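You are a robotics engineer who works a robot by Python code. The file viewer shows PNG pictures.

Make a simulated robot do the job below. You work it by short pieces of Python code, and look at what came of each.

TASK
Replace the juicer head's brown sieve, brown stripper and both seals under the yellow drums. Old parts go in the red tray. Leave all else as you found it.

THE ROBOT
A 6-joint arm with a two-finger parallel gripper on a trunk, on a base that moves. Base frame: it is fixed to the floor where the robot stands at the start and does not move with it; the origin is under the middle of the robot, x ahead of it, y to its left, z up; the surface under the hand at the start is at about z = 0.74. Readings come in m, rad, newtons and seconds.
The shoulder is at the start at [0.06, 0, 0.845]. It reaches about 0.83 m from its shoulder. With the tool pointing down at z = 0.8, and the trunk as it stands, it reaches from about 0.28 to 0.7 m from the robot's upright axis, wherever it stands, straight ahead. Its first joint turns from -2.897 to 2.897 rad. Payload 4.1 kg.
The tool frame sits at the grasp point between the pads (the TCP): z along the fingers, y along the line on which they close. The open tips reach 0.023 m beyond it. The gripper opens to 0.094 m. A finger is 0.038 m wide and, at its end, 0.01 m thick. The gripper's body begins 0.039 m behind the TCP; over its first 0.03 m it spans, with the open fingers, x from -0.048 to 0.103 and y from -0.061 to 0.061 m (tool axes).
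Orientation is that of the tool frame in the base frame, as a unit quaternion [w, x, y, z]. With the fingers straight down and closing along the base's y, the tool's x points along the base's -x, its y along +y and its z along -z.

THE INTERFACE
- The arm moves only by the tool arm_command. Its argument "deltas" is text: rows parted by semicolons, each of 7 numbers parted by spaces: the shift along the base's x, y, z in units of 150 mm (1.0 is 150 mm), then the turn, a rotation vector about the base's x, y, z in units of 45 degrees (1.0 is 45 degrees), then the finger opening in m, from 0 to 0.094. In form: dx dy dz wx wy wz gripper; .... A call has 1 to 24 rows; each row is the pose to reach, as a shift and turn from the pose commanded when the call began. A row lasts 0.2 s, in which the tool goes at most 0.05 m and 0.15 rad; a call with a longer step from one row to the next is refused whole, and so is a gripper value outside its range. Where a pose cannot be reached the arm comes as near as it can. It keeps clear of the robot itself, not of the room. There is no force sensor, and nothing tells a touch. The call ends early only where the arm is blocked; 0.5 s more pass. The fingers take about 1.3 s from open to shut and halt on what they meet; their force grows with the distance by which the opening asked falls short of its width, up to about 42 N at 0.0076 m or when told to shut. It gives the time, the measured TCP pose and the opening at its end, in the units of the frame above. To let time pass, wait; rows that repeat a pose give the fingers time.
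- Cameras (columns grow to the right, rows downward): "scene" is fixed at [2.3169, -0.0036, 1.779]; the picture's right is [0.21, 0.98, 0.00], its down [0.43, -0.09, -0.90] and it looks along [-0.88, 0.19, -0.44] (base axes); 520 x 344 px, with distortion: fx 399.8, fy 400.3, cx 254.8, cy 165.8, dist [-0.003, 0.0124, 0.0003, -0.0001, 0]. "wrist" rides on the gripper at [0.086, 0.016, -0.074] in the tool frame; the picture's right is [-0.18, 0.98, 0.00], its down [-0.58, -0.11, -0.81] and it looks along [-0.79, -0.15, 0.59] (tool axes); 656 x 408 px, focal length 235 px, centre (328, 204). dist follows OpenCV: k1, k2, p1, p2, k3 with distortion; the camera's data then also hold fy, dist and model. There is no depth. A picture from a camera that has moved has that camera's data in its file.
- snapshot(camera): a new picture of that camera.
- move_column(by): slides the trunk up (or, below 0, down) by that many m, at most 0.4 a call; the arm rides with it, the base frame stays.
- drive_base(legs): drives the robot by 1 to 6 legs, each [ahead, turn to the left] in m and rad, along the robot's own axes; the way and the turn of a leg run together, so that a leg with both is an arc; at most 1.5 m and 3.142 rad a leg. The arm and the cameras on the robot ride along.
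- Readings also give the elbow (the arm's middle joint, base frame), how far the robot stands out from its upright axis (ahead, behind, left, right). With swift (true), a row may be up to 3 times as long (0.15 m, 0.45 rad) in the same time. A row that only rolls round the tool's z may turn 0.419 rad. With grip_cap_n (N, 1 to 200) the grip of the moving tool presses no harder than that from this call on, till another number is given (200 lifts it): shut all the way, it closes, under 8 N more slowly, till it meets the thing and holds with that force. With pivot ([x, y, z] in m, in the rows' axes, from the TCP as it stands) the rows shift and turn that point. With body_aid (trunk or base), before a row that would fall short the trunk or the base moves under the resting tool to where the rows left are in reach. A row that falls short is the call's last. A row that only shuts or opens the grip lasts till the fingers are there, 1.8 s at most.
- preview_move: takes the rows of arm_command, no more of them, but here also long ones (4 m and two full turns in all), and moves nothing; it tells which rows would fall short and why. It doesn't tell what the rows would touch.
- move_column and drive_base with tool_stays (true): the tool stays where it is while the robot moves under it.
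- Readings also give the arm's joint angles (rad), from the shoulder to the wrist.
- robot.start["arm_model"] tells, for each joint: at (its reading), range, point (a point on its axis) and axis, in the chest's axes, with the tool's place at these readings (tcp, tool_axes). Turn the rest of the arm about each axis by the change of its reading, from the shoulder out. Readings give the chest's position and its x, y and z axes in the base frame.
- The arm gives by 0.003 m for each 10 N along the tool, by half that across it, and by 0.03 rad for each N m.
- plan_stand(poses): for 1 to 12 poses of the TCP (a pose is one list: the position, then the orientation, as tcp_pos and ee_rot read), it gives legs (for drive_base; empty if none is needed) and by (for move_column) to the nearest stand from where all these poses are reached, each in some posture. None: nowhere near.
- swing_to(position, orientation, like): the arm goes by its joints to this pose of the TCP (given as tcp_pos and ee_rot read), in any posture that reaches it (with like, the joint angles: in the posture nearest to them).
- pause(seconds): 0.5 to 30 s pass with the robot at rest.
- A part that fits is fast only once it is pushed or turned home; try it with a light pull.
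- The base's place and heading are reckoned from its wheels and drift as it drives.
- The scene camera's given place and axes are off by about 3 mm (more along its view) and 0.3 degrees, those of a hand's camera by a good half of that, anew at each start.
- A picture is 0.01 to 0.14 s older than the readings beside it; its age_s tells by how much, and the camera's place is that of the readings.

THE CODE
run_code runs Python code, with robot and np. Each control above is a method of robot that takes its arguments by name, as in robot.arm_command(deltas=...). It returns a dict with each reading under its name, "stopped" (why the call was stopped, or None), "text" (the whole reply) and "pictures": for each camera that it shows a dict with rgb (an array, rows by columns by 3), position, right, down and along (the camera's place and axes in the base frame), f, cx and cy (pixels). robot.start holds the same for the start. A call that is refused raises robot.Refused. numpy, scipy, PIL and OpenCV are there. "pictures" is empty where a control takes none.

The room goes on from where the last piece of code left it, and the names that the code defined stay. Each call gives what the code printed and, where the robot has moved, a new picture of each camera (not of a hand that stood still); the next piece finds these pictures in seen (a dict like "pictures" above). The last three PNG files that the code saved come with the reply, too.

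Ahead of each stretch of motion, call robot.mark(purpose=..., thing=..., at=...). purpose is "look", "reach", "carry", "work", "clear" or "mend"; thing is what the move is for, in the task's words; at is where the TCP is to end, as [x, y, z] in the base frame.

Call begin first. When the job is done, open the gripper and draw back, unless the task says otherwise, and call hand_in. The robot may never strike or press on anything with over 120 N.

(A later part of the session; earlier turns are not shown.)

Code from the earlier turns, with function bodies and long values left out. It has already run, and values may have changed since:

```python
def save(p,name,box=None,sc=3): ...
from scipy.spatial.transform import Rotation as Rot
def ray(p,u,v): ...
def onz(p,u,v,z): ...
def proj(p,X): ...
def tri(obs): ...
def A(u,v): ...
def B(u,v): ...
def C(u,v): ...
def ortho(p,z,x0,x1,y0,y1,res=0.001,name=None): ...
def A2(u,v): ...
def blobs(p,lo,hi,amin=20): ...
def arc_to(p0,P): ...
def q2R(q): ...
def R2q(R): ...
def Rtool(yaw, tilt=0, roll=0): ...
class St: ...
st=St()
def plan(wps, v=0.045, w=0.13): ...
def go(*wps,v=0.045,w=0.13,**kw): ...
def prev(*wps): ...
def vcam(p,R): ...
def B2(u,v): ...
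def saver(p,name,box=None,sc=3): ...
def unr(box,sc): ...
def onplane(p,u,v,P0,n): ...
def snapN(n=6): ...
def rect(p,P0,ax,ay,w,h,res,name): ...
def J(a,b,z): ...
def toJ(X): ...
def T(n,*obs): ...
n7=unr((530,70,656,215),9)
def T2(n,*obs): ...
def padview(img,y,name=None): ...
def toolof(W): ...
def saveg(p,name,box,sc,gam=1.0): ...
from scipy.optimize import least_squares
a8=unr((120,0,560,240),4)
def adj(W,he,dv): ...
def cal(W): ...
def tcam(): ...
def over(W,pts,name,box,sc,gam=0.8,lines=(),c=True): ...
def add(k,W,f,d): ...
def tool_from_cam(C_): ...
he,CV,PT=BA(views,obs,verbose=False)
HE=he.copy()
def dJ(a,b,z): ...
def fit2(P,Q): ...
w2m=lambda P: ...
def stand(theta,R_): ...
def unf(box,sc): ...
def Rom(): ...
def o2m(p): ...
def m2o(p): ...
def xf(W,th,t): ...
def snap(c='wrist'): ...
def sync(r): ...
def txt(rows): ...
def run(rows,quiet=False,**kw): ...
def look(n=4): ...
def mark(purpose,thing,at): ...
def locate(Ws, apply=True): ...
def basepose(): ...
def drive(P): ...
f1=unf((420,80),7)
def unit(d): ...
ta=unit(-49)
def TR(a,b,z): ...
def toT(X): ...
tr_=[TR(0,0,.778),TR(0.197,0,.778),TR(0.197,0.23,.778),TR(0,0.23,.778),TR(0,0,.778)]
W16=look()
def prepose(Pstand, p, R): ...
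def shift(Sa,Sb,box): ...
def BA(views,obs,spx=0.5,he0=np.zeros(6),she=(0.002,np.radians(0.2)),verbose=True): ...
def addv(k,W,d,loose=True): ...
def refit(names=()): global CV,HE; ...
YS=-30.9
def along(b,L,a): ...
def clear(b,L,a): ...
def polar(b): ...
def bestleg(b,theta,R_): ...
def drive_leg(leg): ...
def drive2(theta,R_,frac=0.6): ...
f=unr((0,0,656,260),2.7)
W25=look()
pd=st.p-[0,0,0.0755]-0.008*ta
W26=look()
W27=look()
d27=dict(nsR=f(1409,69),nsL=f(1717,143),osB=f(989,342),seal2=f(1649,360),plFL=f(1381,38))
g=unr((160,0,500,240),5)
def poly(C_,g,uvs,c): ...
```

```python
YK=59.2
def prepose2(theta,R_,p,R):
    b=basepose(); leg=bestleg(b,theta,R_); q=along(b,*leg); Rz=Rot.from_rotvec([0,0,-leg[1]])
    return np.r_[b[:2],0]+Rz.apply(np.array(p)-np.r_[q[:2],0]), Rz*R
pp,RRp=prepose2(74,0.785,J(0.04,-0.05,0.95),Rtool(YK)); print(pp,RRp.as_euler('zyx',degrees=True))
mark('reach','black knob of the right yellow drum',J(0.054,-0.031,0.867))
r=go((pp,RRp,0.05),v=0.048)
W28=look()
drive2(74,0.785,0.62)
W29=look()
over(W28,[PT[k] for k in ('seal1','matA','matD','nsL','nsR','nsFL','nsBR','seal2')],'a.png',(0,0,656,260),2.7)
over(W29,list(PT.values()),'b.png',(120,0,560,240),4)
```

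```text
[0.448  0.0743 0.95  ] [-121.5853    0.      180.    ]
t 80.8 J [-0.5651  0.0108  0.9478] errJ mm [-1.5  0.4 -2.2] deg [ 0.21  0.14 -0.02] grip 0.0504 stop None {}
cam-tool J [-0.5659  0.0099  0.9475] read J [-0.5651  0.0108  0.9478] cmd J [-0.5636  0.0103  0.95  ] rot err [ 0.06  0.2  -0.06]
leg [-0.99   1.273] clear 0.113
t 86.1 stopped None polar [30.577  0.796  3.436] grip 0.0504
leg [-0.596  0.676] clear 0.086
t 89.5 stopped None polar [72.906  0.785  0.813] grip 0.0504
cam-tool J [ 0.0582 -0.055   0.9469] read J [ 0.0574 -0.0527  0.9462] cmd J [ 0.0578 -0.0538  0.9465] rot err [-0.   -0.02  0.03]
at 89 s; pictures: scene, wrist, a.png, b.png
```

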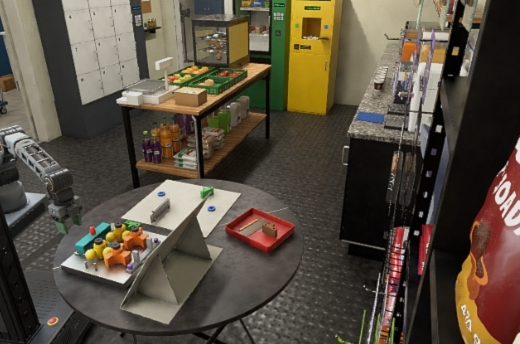

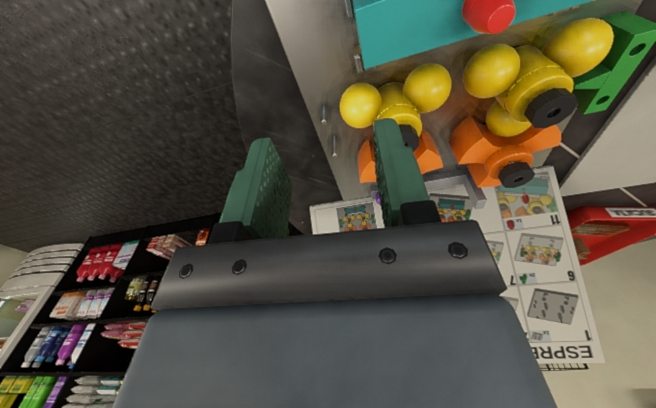

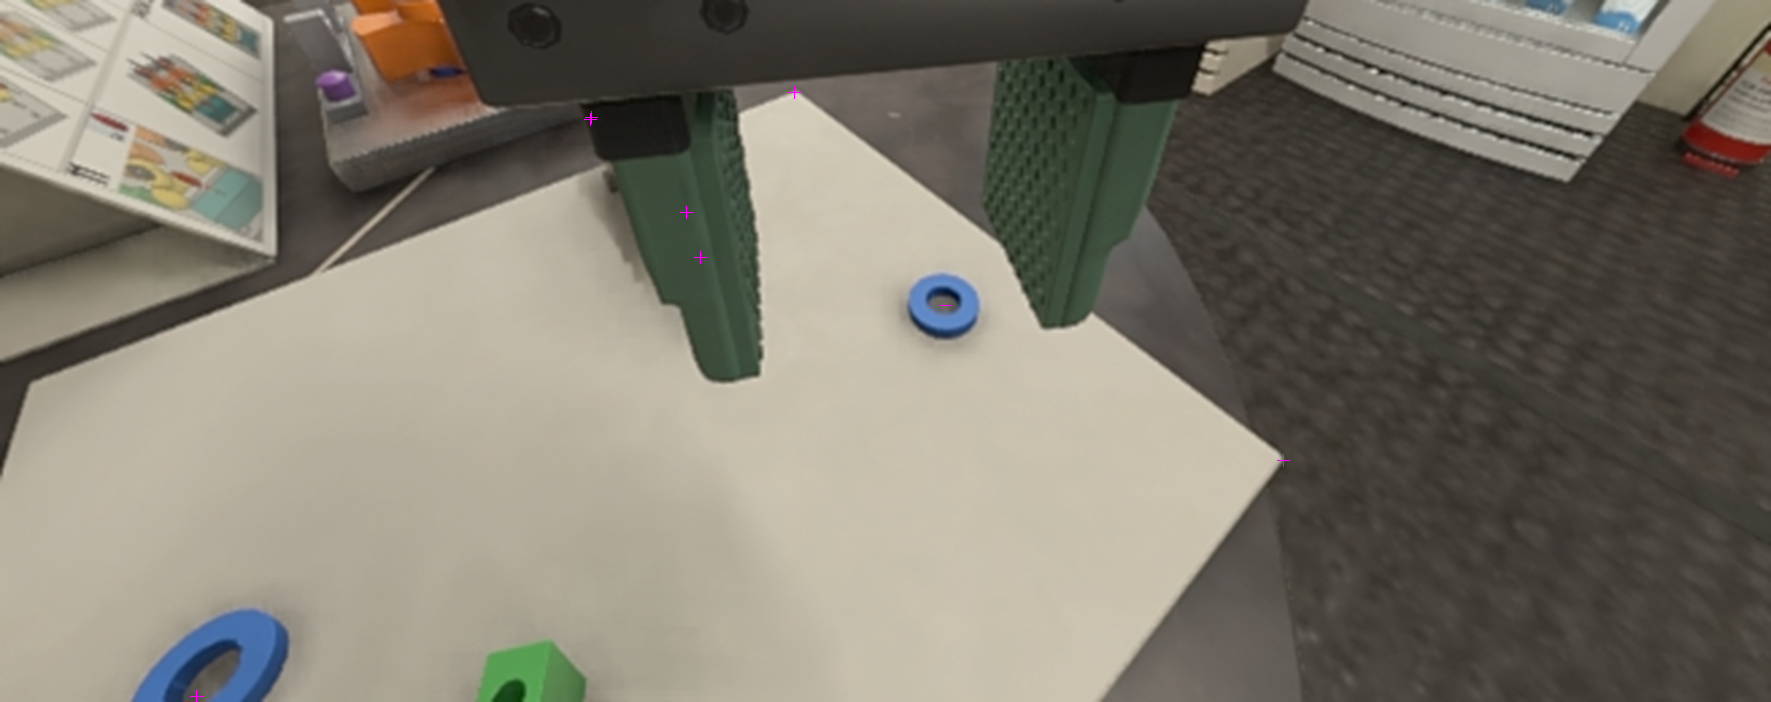

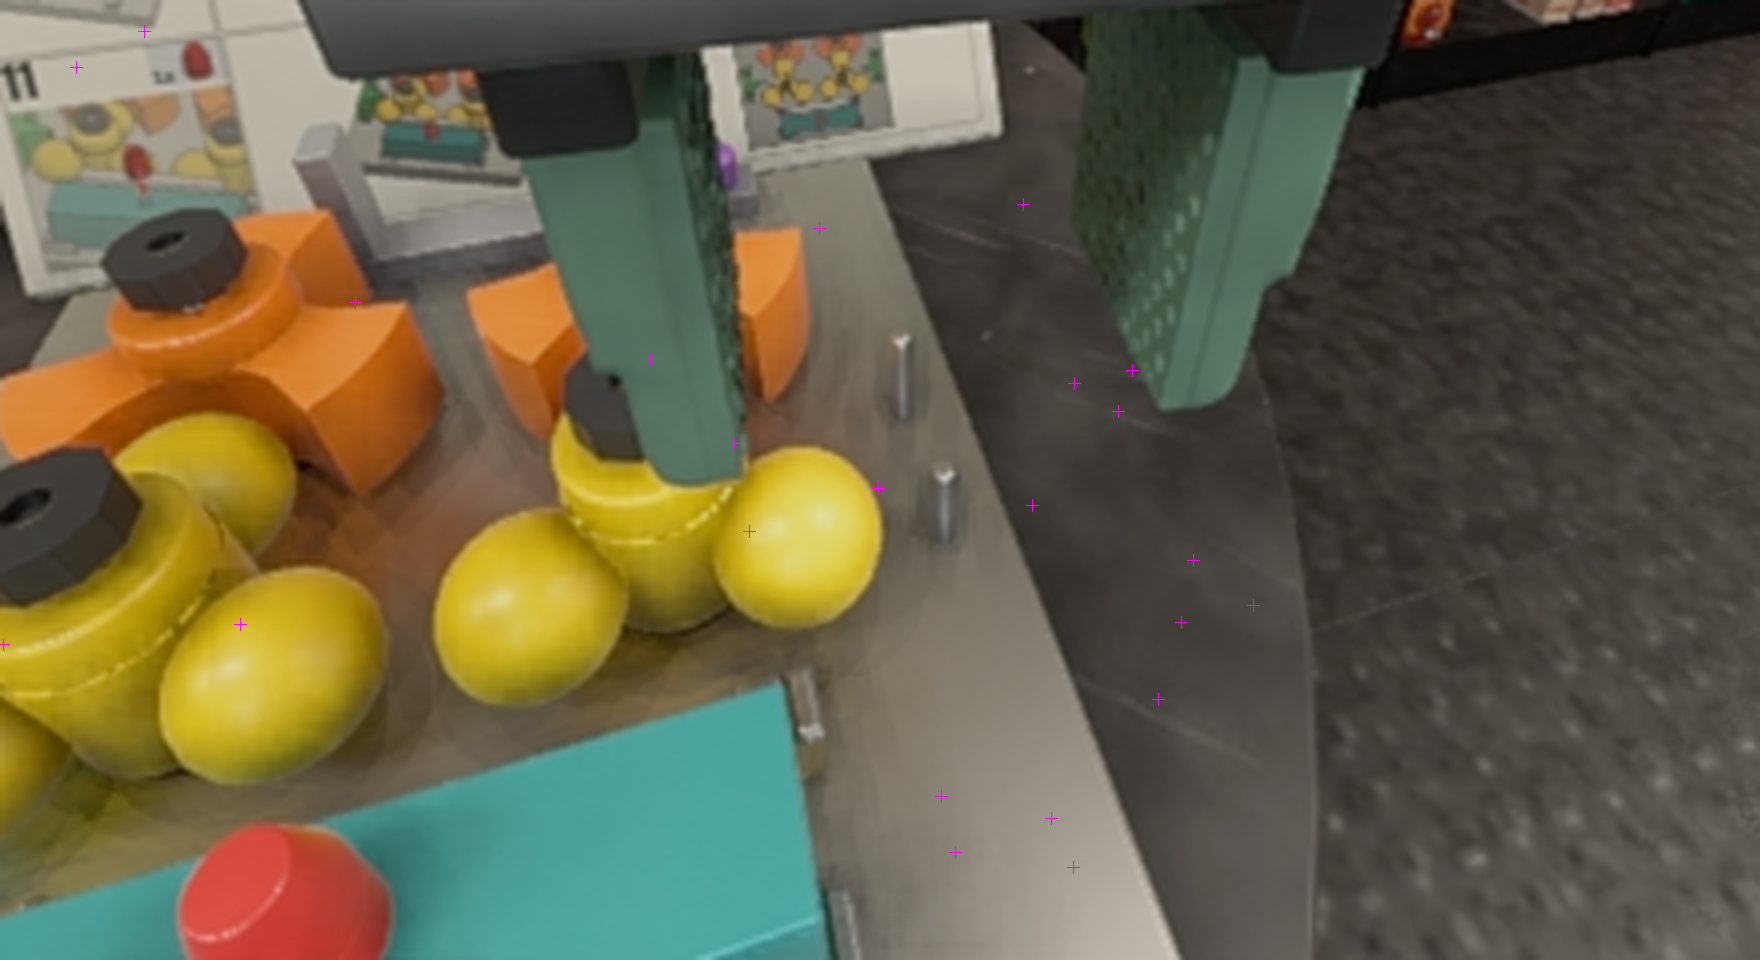

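```python
f=unr((120,0,560,240),4)
d29=dict(nutYL=f(25,506),nutOL=f(166,243),trBR=f(783,683),trFR=f(821,915),red=f(235,880),otip=f(532,362),otip2=f(467,295),plBR=f(868,160),gfar=(603.5,96),gnear=(637.5,47))
locate([(W29,d29)]); print(polar(basepose()),toJ(st.p))
prev((J(0.054,-0.031,0.90),Rtool(YK)),(J(0.054,-0.031,0.85),None),(J(0.054,-0.031,0.95),None),([0.53,-0.135,0.77],None),(J(0.054,-0.031,0.80),None),(J(0.126,-0.02,0.82),Rtool(YS)))
```

```text
turn deg -3.03 shift at tool mm [ 16.6 -61.1   0.1] res [ 0.  -0.9 -1.1 -0.3  0.5  0.   0.1 -0.2 -2.2 -0.5 -0.4  0.2  0.7  0.5  0.8  0.2  0.2  2.8  0.7  0.5  0.1]
(np.float64(73.46393029780043), np.float64(0.8263889378221189), np.float64(-2.7726330360480604)) [ 0.103  -0.0982  0.9465]
every row is in reach
at 89 s; pictures: scene, wrist
```

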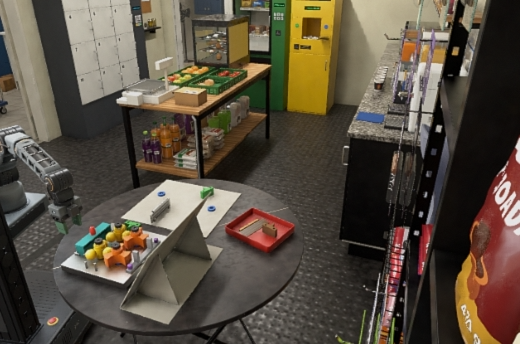

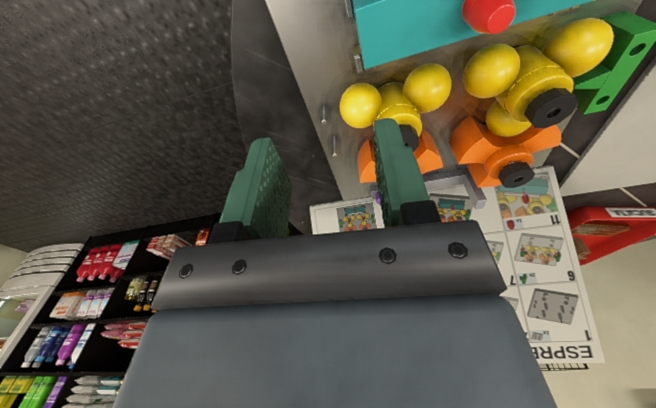

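```python
del d29['plBR'],d29['red']
d29.update(pinF=f(902,340),pinN=f(944,471)); 
addv('29',W29,d29)
nYR=PT['nutYR'].copy()
r=go((nYR+[0,0,0.062],Rtool(YK),0.046),(nYR+[0,0,0.034],None,None,0.02))
W30=look()
over(W30,list(PT.values()),'b.png',(160,0,520,240),5)
```

```text
t 91.5 J [ 0.0554 -0.0321  0.888 ] errJ mm [ 1.6 -0.8  0.8] deg [ 0.2   0.11 -0.09] grip 0.0461 stop None {}
cam-tool J [ 0.0538 -0.0323  0.8881] read J [ 0.0554 -0.0321  0.888 ] cmd J [ 0.0538 -0.0313  0.8872] rot err [ 0.13  0.18 -0.05]
at 91 s; pictures: scene, wrist, b.png
```

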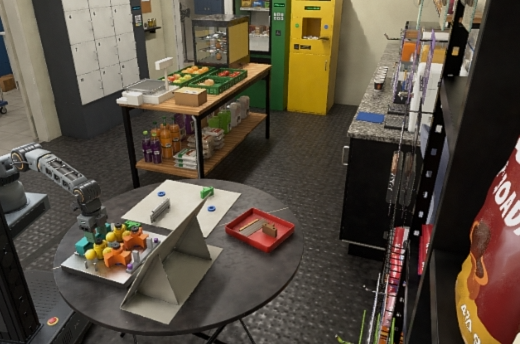

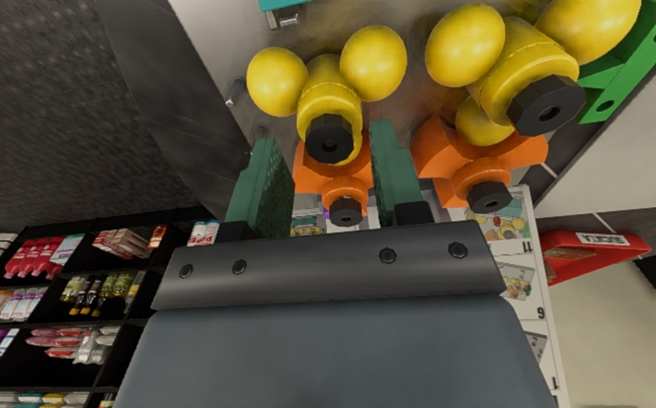

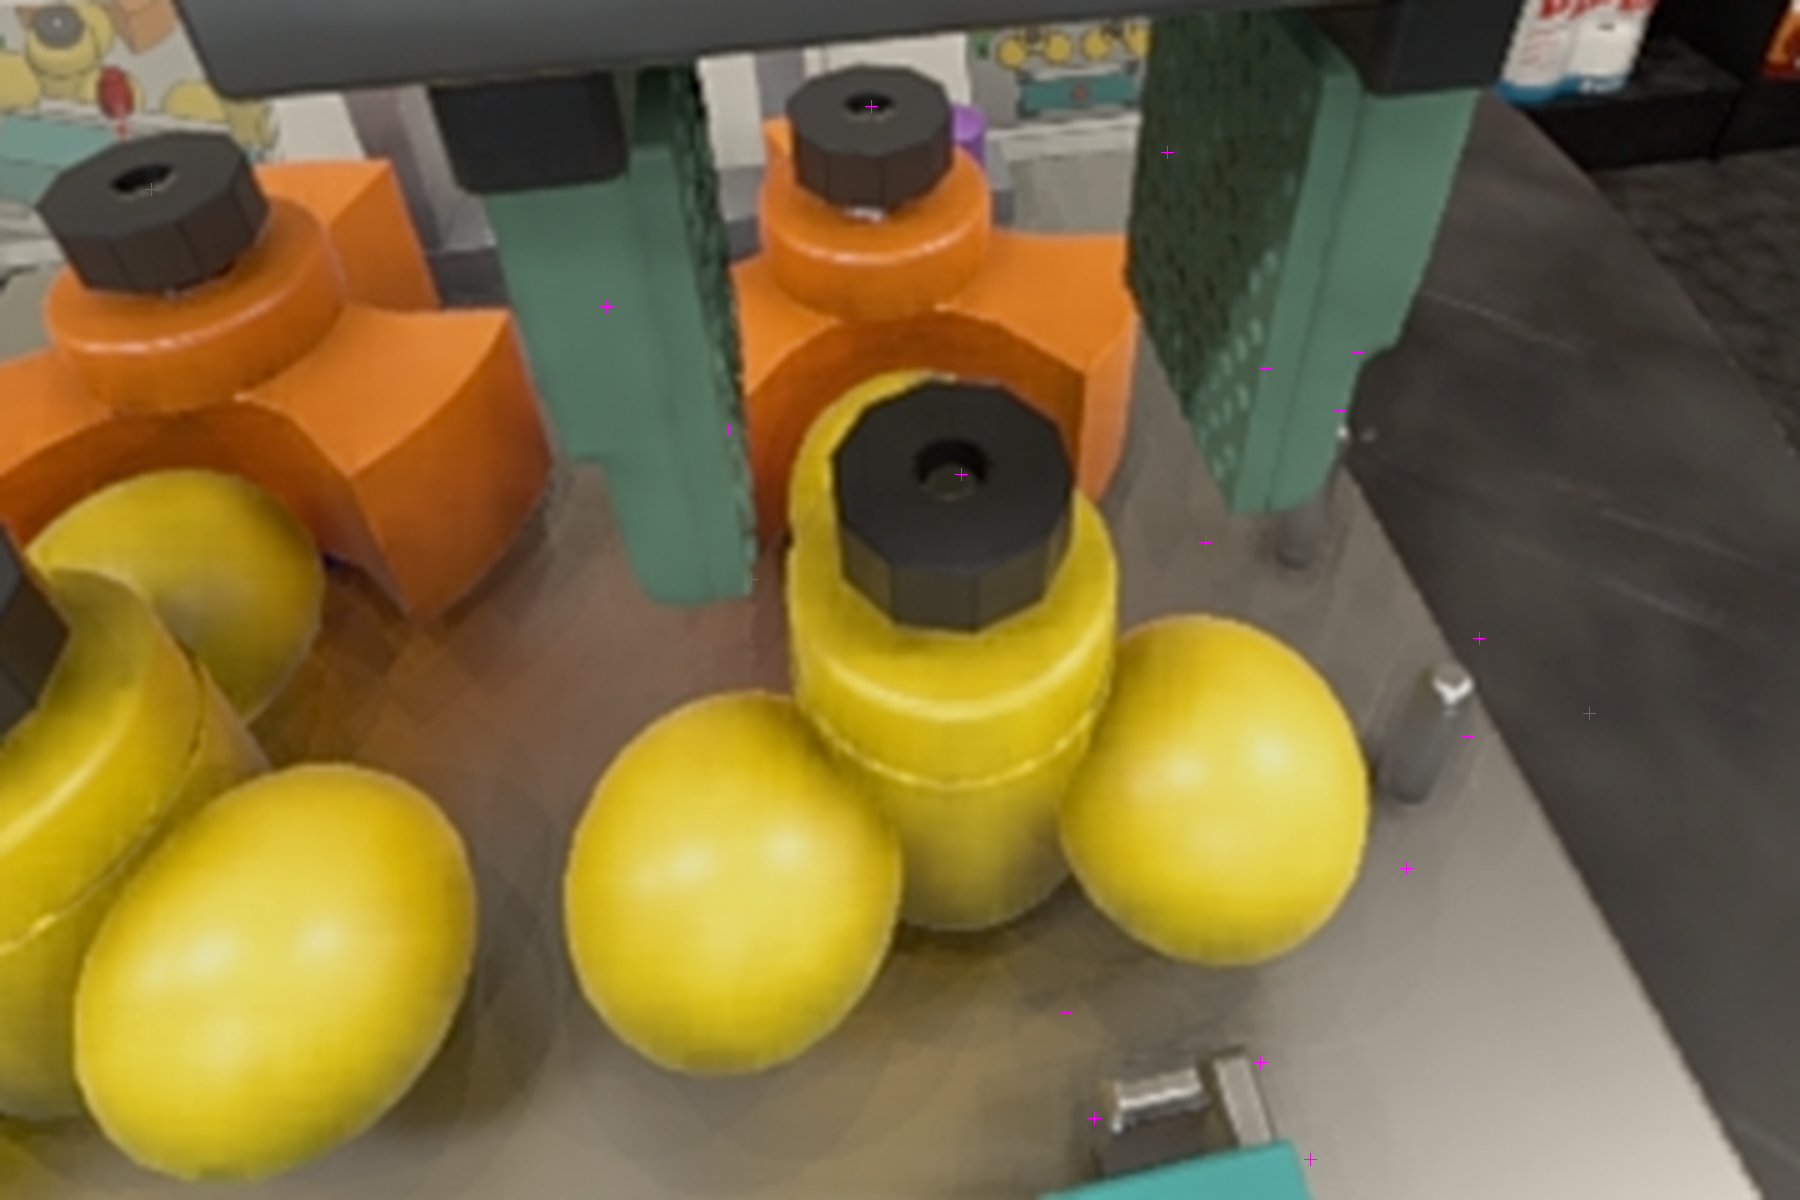

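```python
def where(W,d,pts=None,pr=True):
    # true tool pose in the map from picked features, with the readings as a prior
    pts=pts or PT; p0,R0=toolof(W); pm=(p0+W['tcp'])/2
    def res(x):
        c=adj(W,HE,x)
        return np.r_[((proj(c,[pts[n] for n in d])-np.array(list(d.values())))/0.5).ravel(),(p0+x[:3]-pm)/[0.003,0.003,0.0007],x[3:]/np.radians([0.1,0.1,0.4])]
    sol=least_squares(res,np.zeros(6),x_scale=0.001,loss='soft_l1',f_scale=2); x=sol.x
    p=p0+x[:3]; R=Rot.from_rotvec(x[3:])*R0
    if pr: print('true tool J',toJ(p),'true-cmd mm',((toJ(p)-toJ(W['cmd']))*1000).round(1),'rot',np.degrees((R*W['cmdR'].inv()).as_rotvec()).round(2),'px',(sol.fun[:2*len(d)]*0.5).round(1))
    return p,R,adj(W,HE,x)
f=unr((160,0,520,240),5)
d30=dict(nutYR=f(952,469),nutOR=f(869,104),nutOL=f(142,179),trBR=f(1290,1143),nutYL=(548,114),gfar=(605,104.5))
p,R,c30=where(W30,d30)
d30.update(pinN=f(1452,680)); addv('30',W30,d30)
off=p-st.p
tgt=nYR+[0,0,0.0125]-off*[1,1,0]
r=go((tgt,None,None,0.012),(None,None,0.0))
W31=look()
mark('work','black knob of the right yellow drum',dJ(0,0,0.03))
r=go((dJ(0,0,0.007),None,None,0.0035))
W32=look()
over(W31,[],'a.png',(220,60,440,240),5); over(W32,[],'b.png',(220,60,440,240),5)
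```

```text
true tool J [ 0.0546 -0.0339  0.8884] true-cmd mm [ 0.8 -2.6  1.2] rot [0.09 0.16 0.18] px [ 0.2  0.6  0.4  0.2 -2.  -0.8 -0.3  0.   0.3 -0.8  0.2  0.9]
t 93.3 J [ 0.0542 -0.0291  0.867 ] errJ mm [ 1.2 -0.4  1.3] deg [ 0.15 -0.05 -0.09] grip 0.0284 stop None {}
cam-tool J [ 0.0528 -0.0285  0.8671] read J [ 0.0542 -0.0291  0.867 ] cmd J [ 0.053  -0.0287  0.8657] rot err [ 0.05 -0.01  0.01]
t 93.9 J [ 0.0541 -0.029   0.867 ] errJ mm [ 1.2 -0.3 -5.7] deg [ 0.1   0.05 -0.09] grip 0.0284 stop None {}
cam-tool J [ 0.0528 -0.0284  0.867 ] read J [ 0.0541 -0.029   0.867 ] cmd J [ 0.053  -0.0287  0.8727] rot err [-0.02  0.04  0.02]
at 94 s; pictures: scene, wrist, a.png, b.png
```

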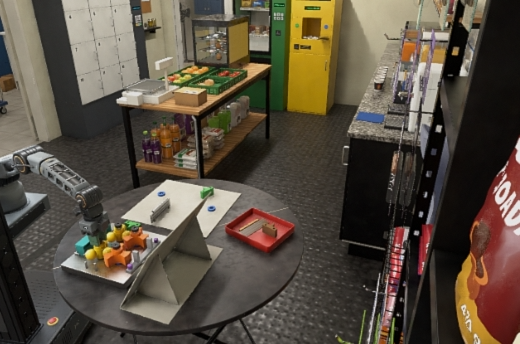

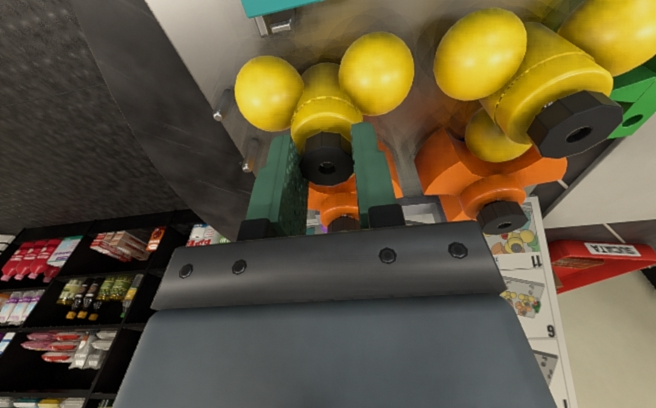

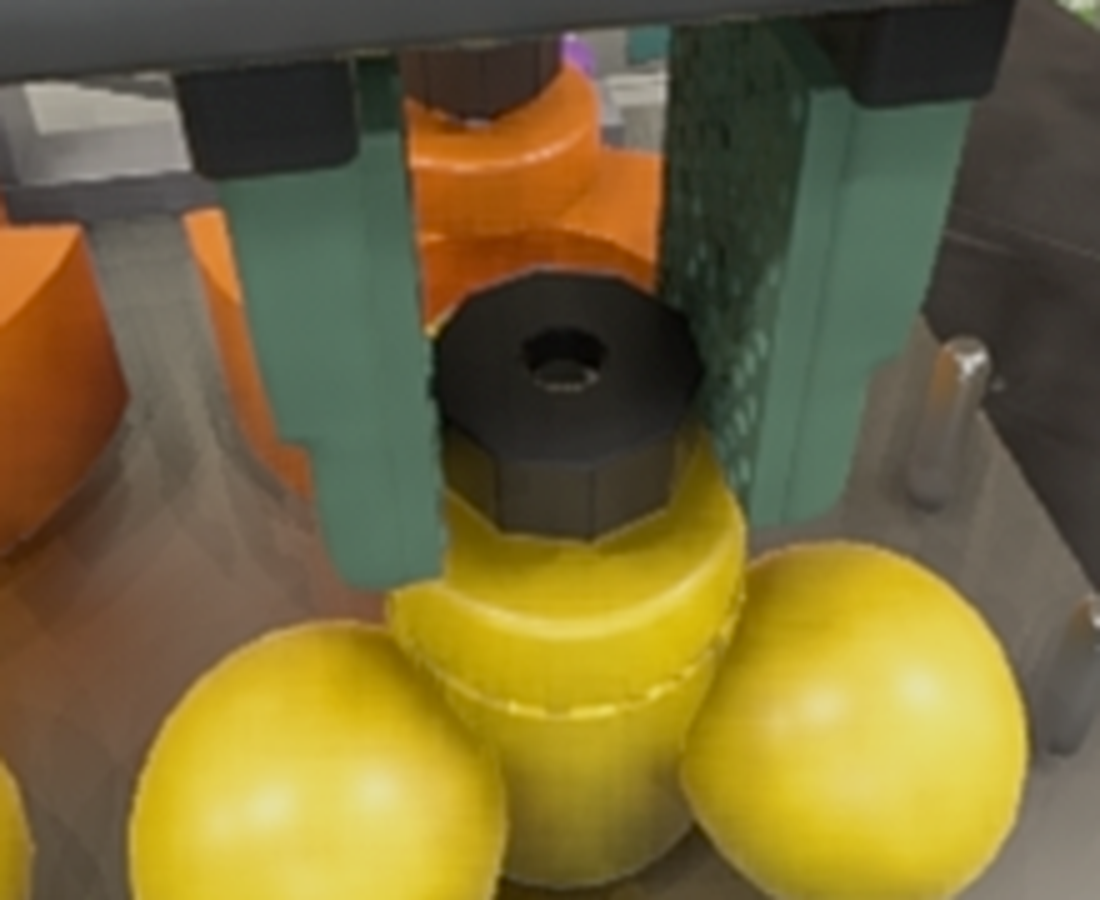

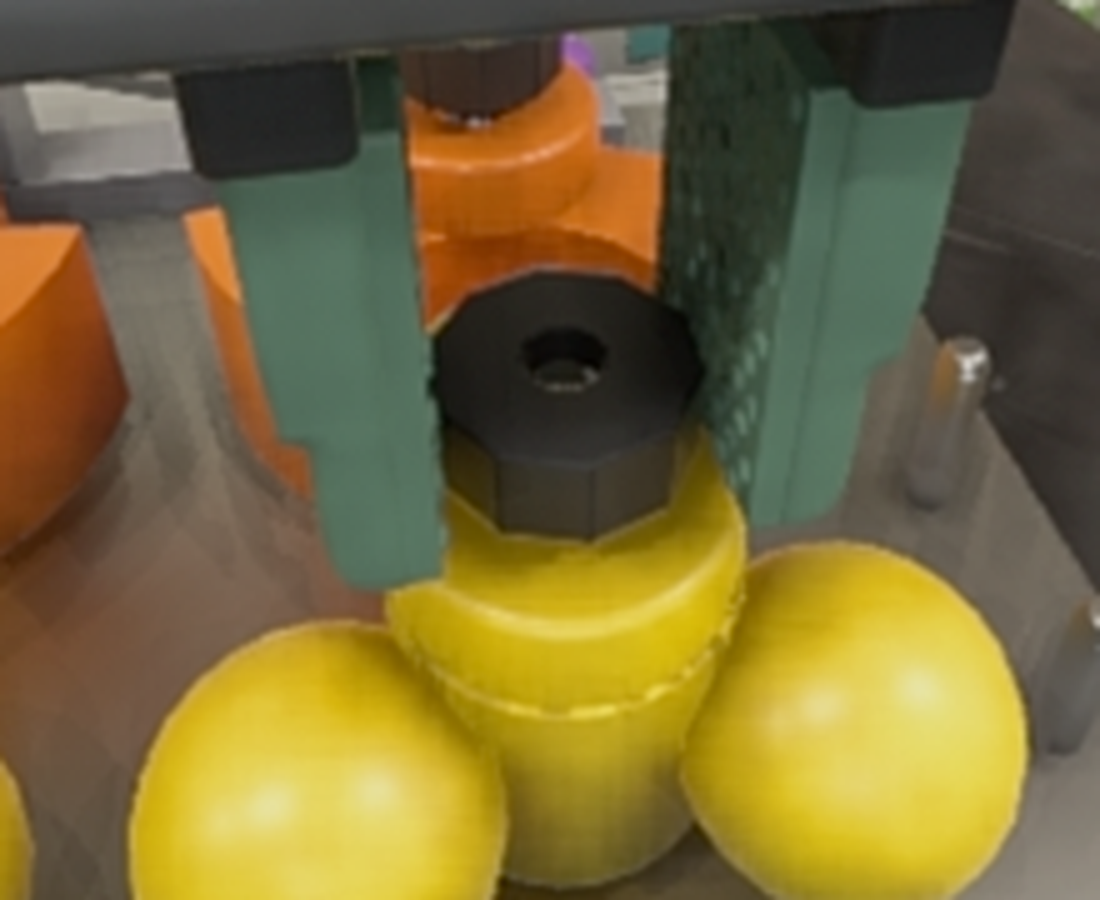

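```python
def turned(d): return Rot.from_euler('z',d,degrees=True)*st.R
r=go((dJ(0,0,-0.004),turned(4),None),(None,turned(12),None),w=0.07)
W33=look()
over(W33,[],'a.png',(220,60,440,240),5)
```

```text
t 94.9 J [ 0.0541 -0.0289  0.8671] errJ mm [ 1.1 -0.2 -1.6] deg [ 0.06  0.32 -0.29] grip 0.0284 stop None {}
cam-tool J [ 0.0532 -0.0296  0.8672] read J [ 0.0541 -0.0289  0.8671] cmd J [ 0.053  -0.0287  0.8687] rot err [-0.19  0.23 -0.2 ]
at 95 s; pictures: scene, wrist, a.png
```

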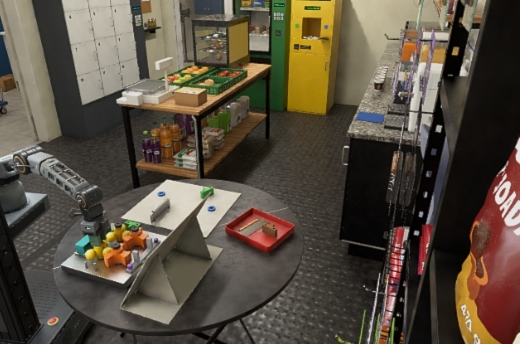

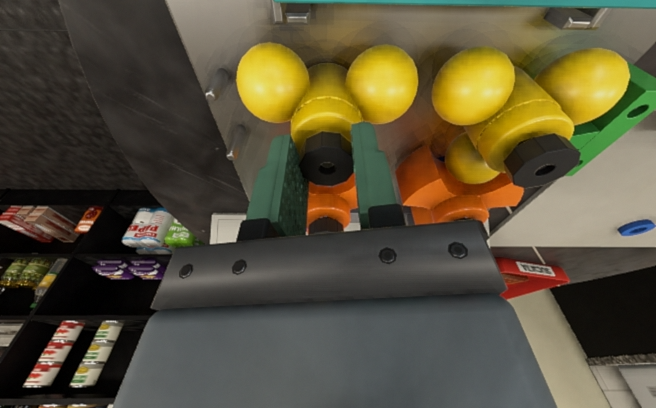

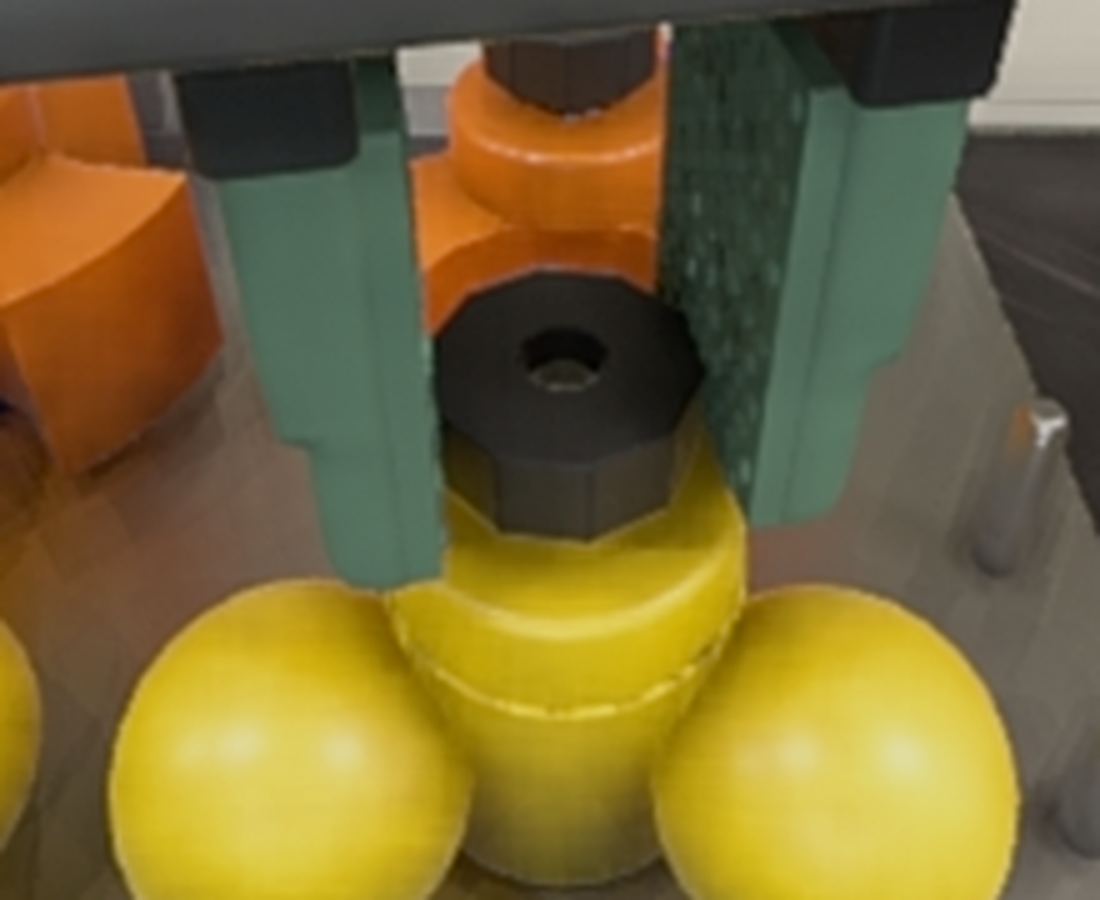

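```python
print(st.r["joints allow a turn about the tool's z of"])
def shaftview(W,name): over(W,[],name,(270,110,390,210),8,gam=0.55)
r=go((dJ(0,0,0.002),turned(42),None),w=0.14)
W34=look()
r=go((dJ(0,0,0.001),turned(42),None),w=0.14)
W35=look()
shaftview(W33,'a.png');shaftview(W34,'b.png');shaftview(W35,'c.png')
```

```text
[3.316, -2.443]
t 96.4 J [ 0.0537 -0.0292  0.8673] errJ mm [ 0.7 -0.5 -3.4] deg [-0.12  0.23  0.05] grip 0.0284 stop None {}
cam-tool J [ 0.0528 -0.0302  0.8678] read J [ 0.0537 -0.0292  0.8673] cmd J [ 0.053  -0.0287  0.8707] rot err [-0.15  0.38  0.09]
t 97.9 J [ 0.0533 -0.0296  0.8674] errJ mm [ 0.3 -0.9 -4.3] deg [0.11 0.44 0.2 ] grip 0.0284 stop None {}
cam-tool J [ 0.0526 -0.0298  0.8677] read J [ 0.0533 -0.0296  0.8674] cmd J [ 0.053  -0.0287  0.8717] rot err [0.01 0.43 0.09]
at 98 s; pictures: scene, wrist, a.png, b.png, c.png
```

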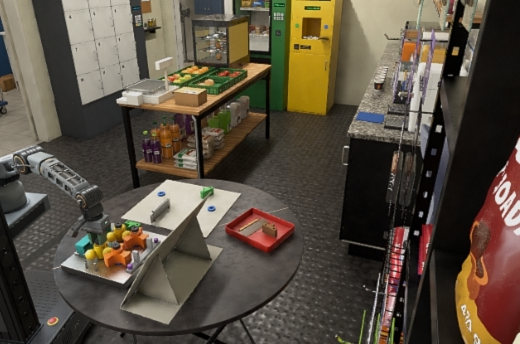

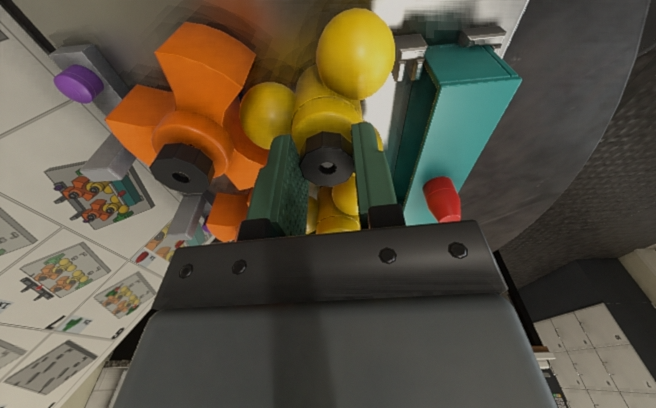

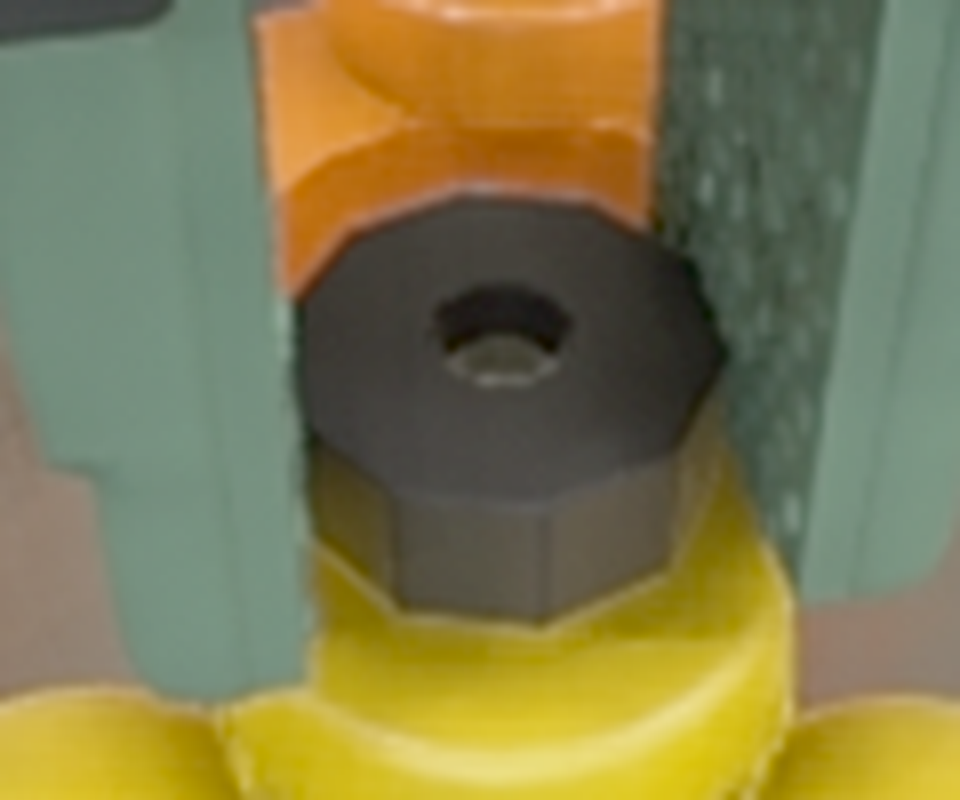

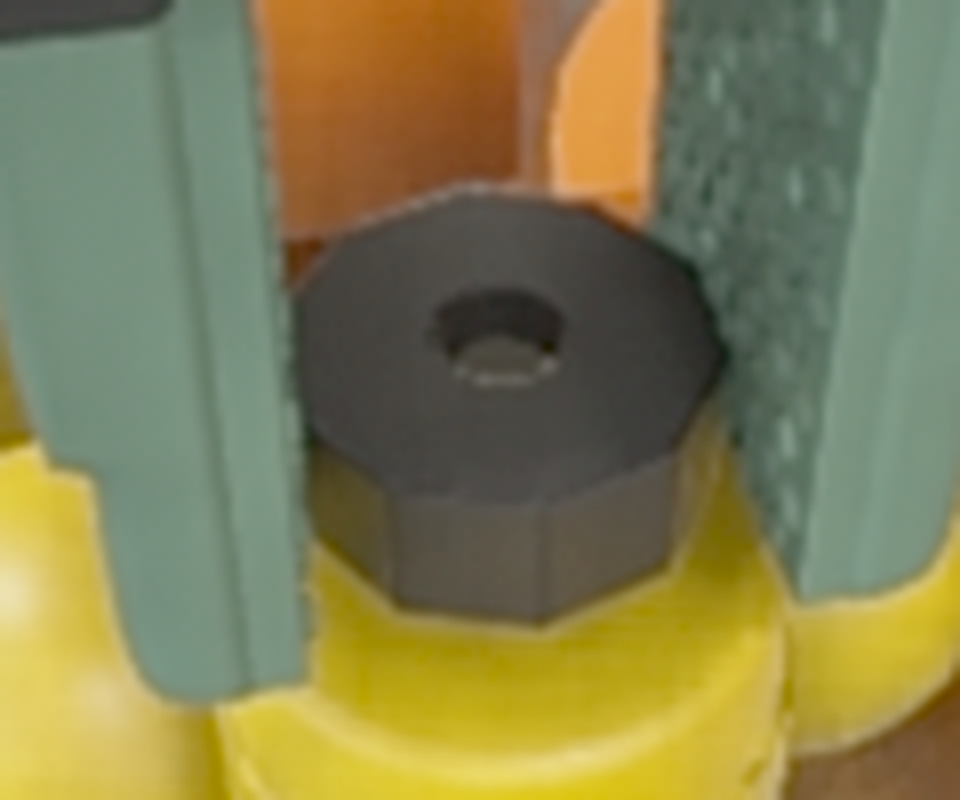

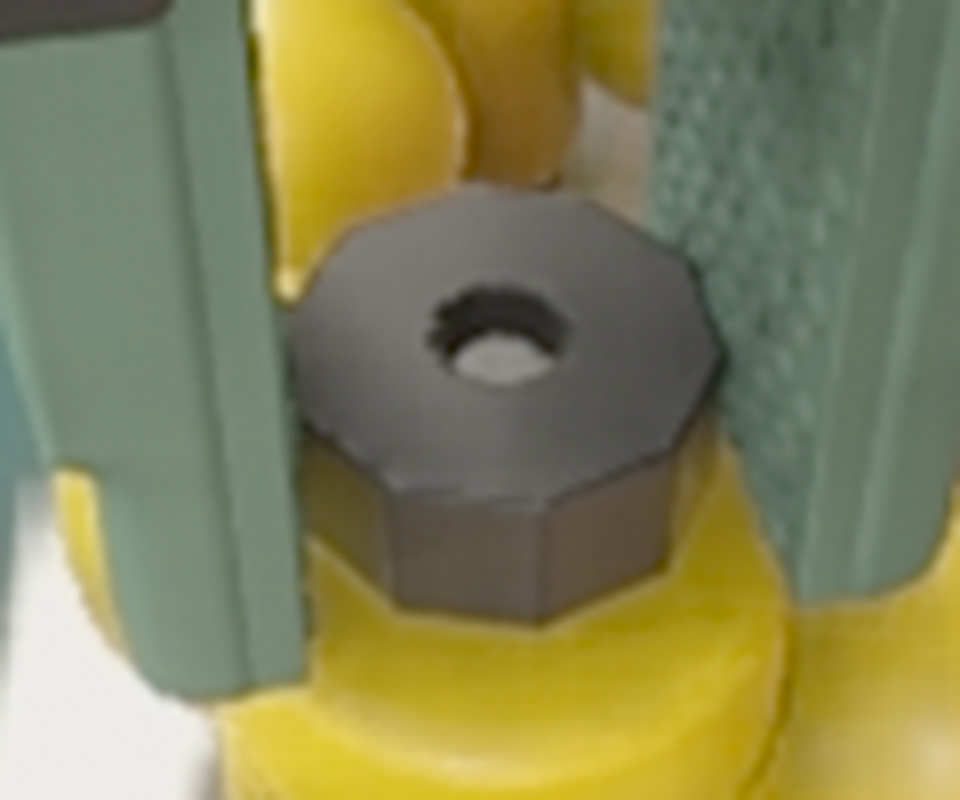

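```python
z0=st.r['tcp_pos'][2]
for k in range(3):
    r=go((dJ(0,0,0.0025),None,None))
    if r['tcp_pos'][2]-z0>0.002: break
W36=look(); shaftview(W36,'a.png')
```

```text
t 98.2 J [ 0.0532 -0.0296  0.8674] errJ mm [ 0.2 -0.9 -6.8] deg [-0.22  0.53  0.43] grip 0.0284 stop None {}
t 98.6 J [ 0.0533 -0.0295  0.8674] errJ mm [ 0.3 -0.8 -9.3] deg [-0.25  0.42  0.43] grip 0.0284 stop None {}
t 99.0 J [ 0.0532 -0.0294  0.8675] errJ mm [  0.3  -0.7 -11.7] deg [-0.36  0.45  0.43] grip 0.0284 stop None {}
cam-tool J [ 0.0529 -0.0297  0.8673] read J [ 0.0532 -0.0294  0.8675] cmd J [ 0.053  -0.0287  0.8792] rot err [-0.5   0.49  0.41]
at 99 s; pictures: scene, wrist, a.png
```

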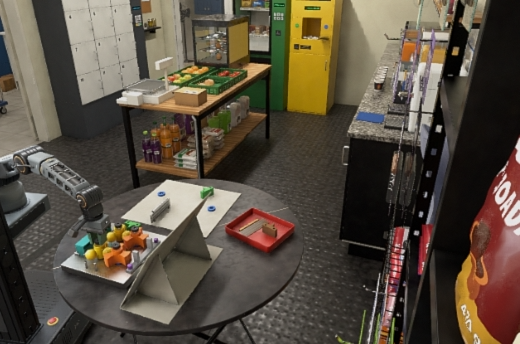

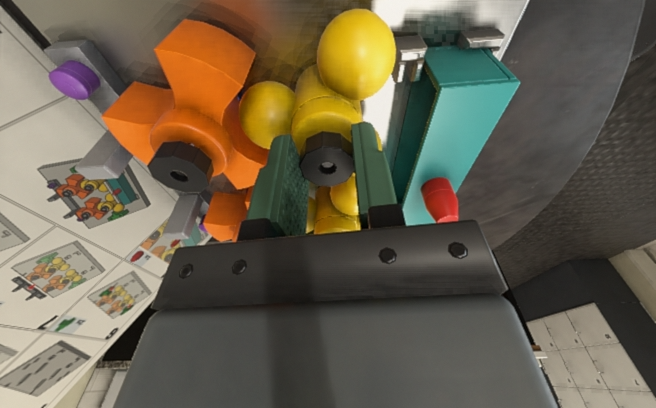

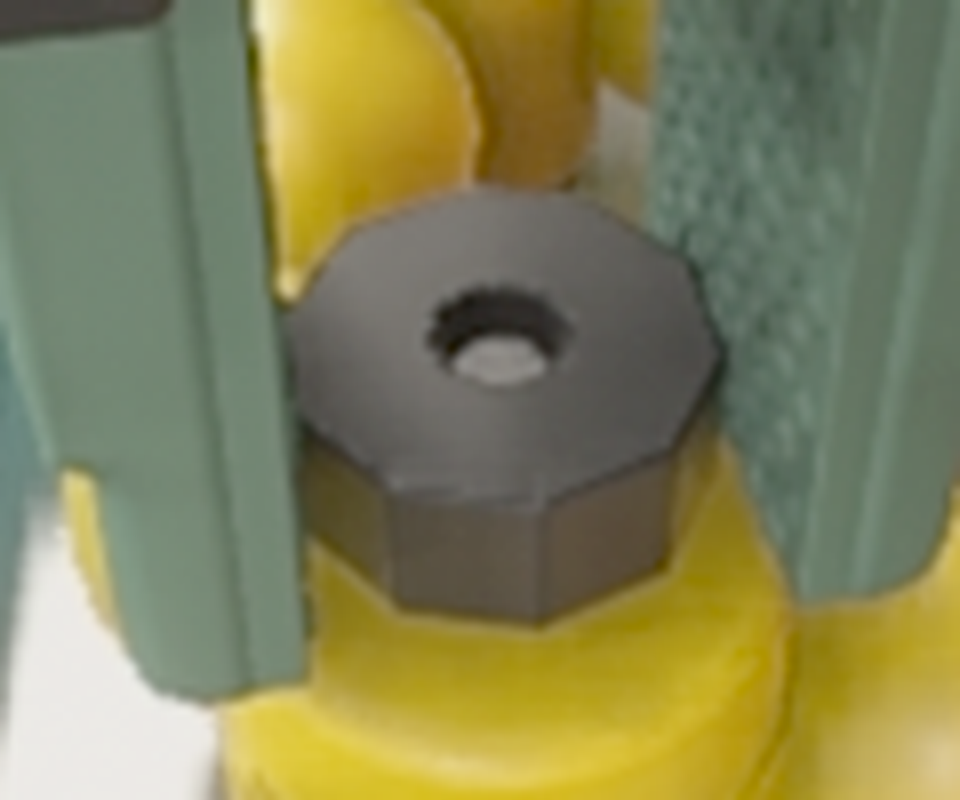

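```python
r=go((dJ(0,0,-0.008),None,None))
print(st.r["joints allow a turn about the tool's z of"],st.r['joint angles'])
r=go((None,turned(54),None),w=0.25)
print(st.r["joints allow a turn about the tool's z of"],st.r['joint angles'])
W37=look(); shaftview(W37,'a.png')
```

```text
t 99.5 J [ 0.0532 -0.0294  0.8675] errJ mm [ 0.3 -0.7 -3.7] deg [-0.25  0.42  0.43] grip 0.0284 stop None {}
[4.887, -1.047] [1.97, 1.021, 0.0, 0.845, 0.002, 1.286, -1.881]
t 100.6 J [ 0.0535 -0.03    0.8677] errJ mm [ 0.5 -1.3 -3.5] deg [-0.52  0.24 -0.04] grip 0.0284 stop None {}
[5.76, -0.175] [1.97, 1.016, 0.0, 0.85, -0.002, 1.285, -2.817]
cam-tool J [ 0.0522 -0.0287  0.8676] read J [ 0.0535 -0.03    0.8677] cmd J [ 0.053  -0.0287  0.8712] rot err [-0.47  0.23  0.06]
at 101 s; pictures: scene, wrist, a.png
```

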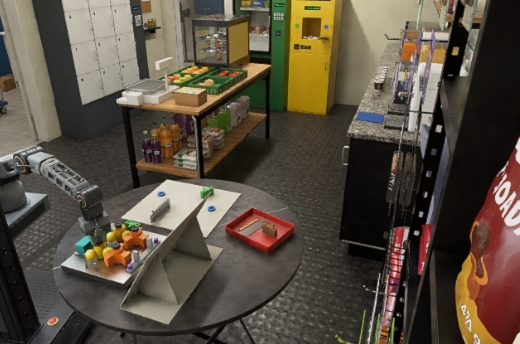

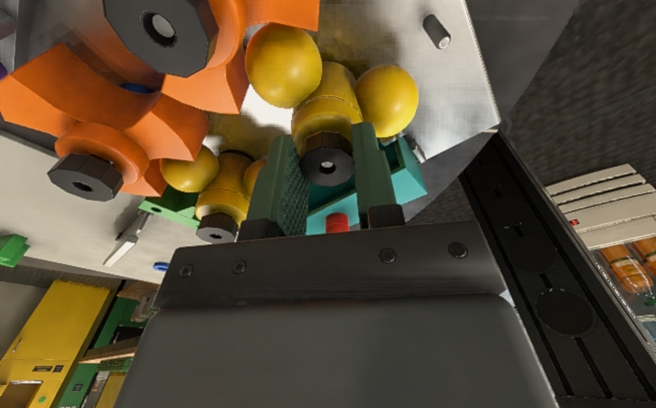

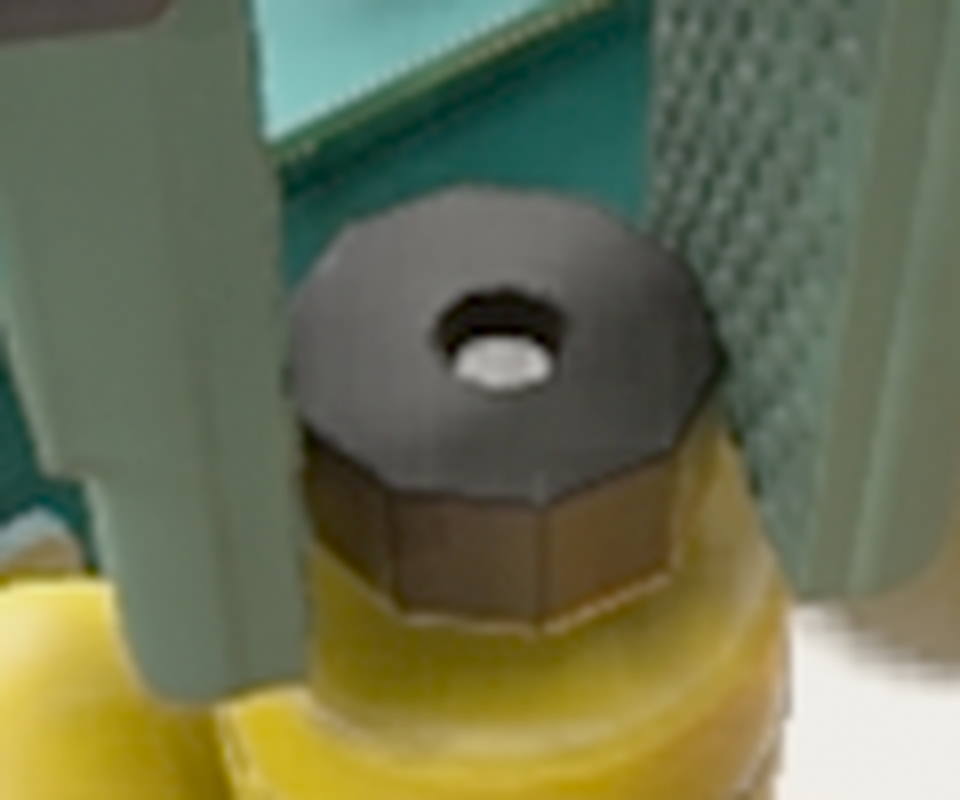

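```python
def roll_rows(deg,dz=0,g=None,step=23.5):
    n=int(np.ceil(abs(deg)/step)); g=st.g if g is None else g
    return [(st.p+[0,0,dz*i/n],Rot.from_euler('z',deg*i/n,degrees=True)*st.R,g) for i in range(1,n+1)]
def yawof(R=None):
    x=-(R or st.R).apply([1,0,0]); return np.degrees(np.arctan2(x[1],x[0]))
r=go((dJ(0,-0.0005,-0.004),None,None),(None,None,0.04))
r=run(roll_rows(-324))
print(st.r['joint angles'],yawof())
r=go((None,None,0.0))
W38=look()
r=go((dJ(0,0,0.004),None,None))
for k in range(3):
    r=run(roll_rows(54,step=18))
W39=look(); shaftview(W38,'a.png'); shaftview(W39,'b.png')
```

```text
t 101.7 J [ 0.0534 -0.0286  0.8686] errJ mm [0.4 0.6 1.4] deg [0.17 0.27 0.07] grip 0.0396 stop None {}
t 105.0 J [ 0.0532 -0.0316  0.8662] errJ mm [ 0.2 -2.4 -1. ] deg [-0.18  0.3  -0.37] grip 0.0396 stop None {}
[1.972, 1.014, 0.0, 0.855, 0.002, 1.274, 2.843] -114.79999999999998
t 105.7 J [ 0.0528 -0.0315  0.8662] errJ mm [-0.2 -2.3 -1. ] deg [-0.12  0.2   0.21] grip 0.0284 stop None {}
cam-tool J [ 0.0535 -0.0282  0.8686] read J [ 0.0528 -0.0315  0.8662] cmd J [ 0.053  -0.0292  0.8672] rot err [-0.06  0.28  0.14]
t 106.2 J [ 0.0528 -0.0315  0.8662] errJ mm [-0.2 -2.3 -5. ] deg [-0.27  0.24  0.21] grip 0.0284 stop None {}
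t 107.1 J [ 0.0529 -0.0314  0.8664] errJ mm [-0.1 -2.2 -4.8] deg [-0.32 -0.07  0.11] grip 0.0284 stop None {}
t 108.1 J [ 0.0528 -0.0313  0.8666] errJ mm [-0.2 -2.1 -4.6] deg [-0.14 -0.22  0.07] grip 0.0284 stop None {}
t 109.3 J [ 0.0529 -0.029   0.8675] errJ mm [-0.1  0.2 -3.7] deg [-0.11 -0.04  0.26] grip 0.0284 stop None {}
cam-tool J [ 0.053  -0.0309  0.868 ] read J [ 0.0529 -0.029   0.8675] cmd J [ 0.053  -0.0292  0.8712] rot err [-0.1  -0.11  0.43]
at 109 s; pictures: scene, wrist, a.png, b.png
```

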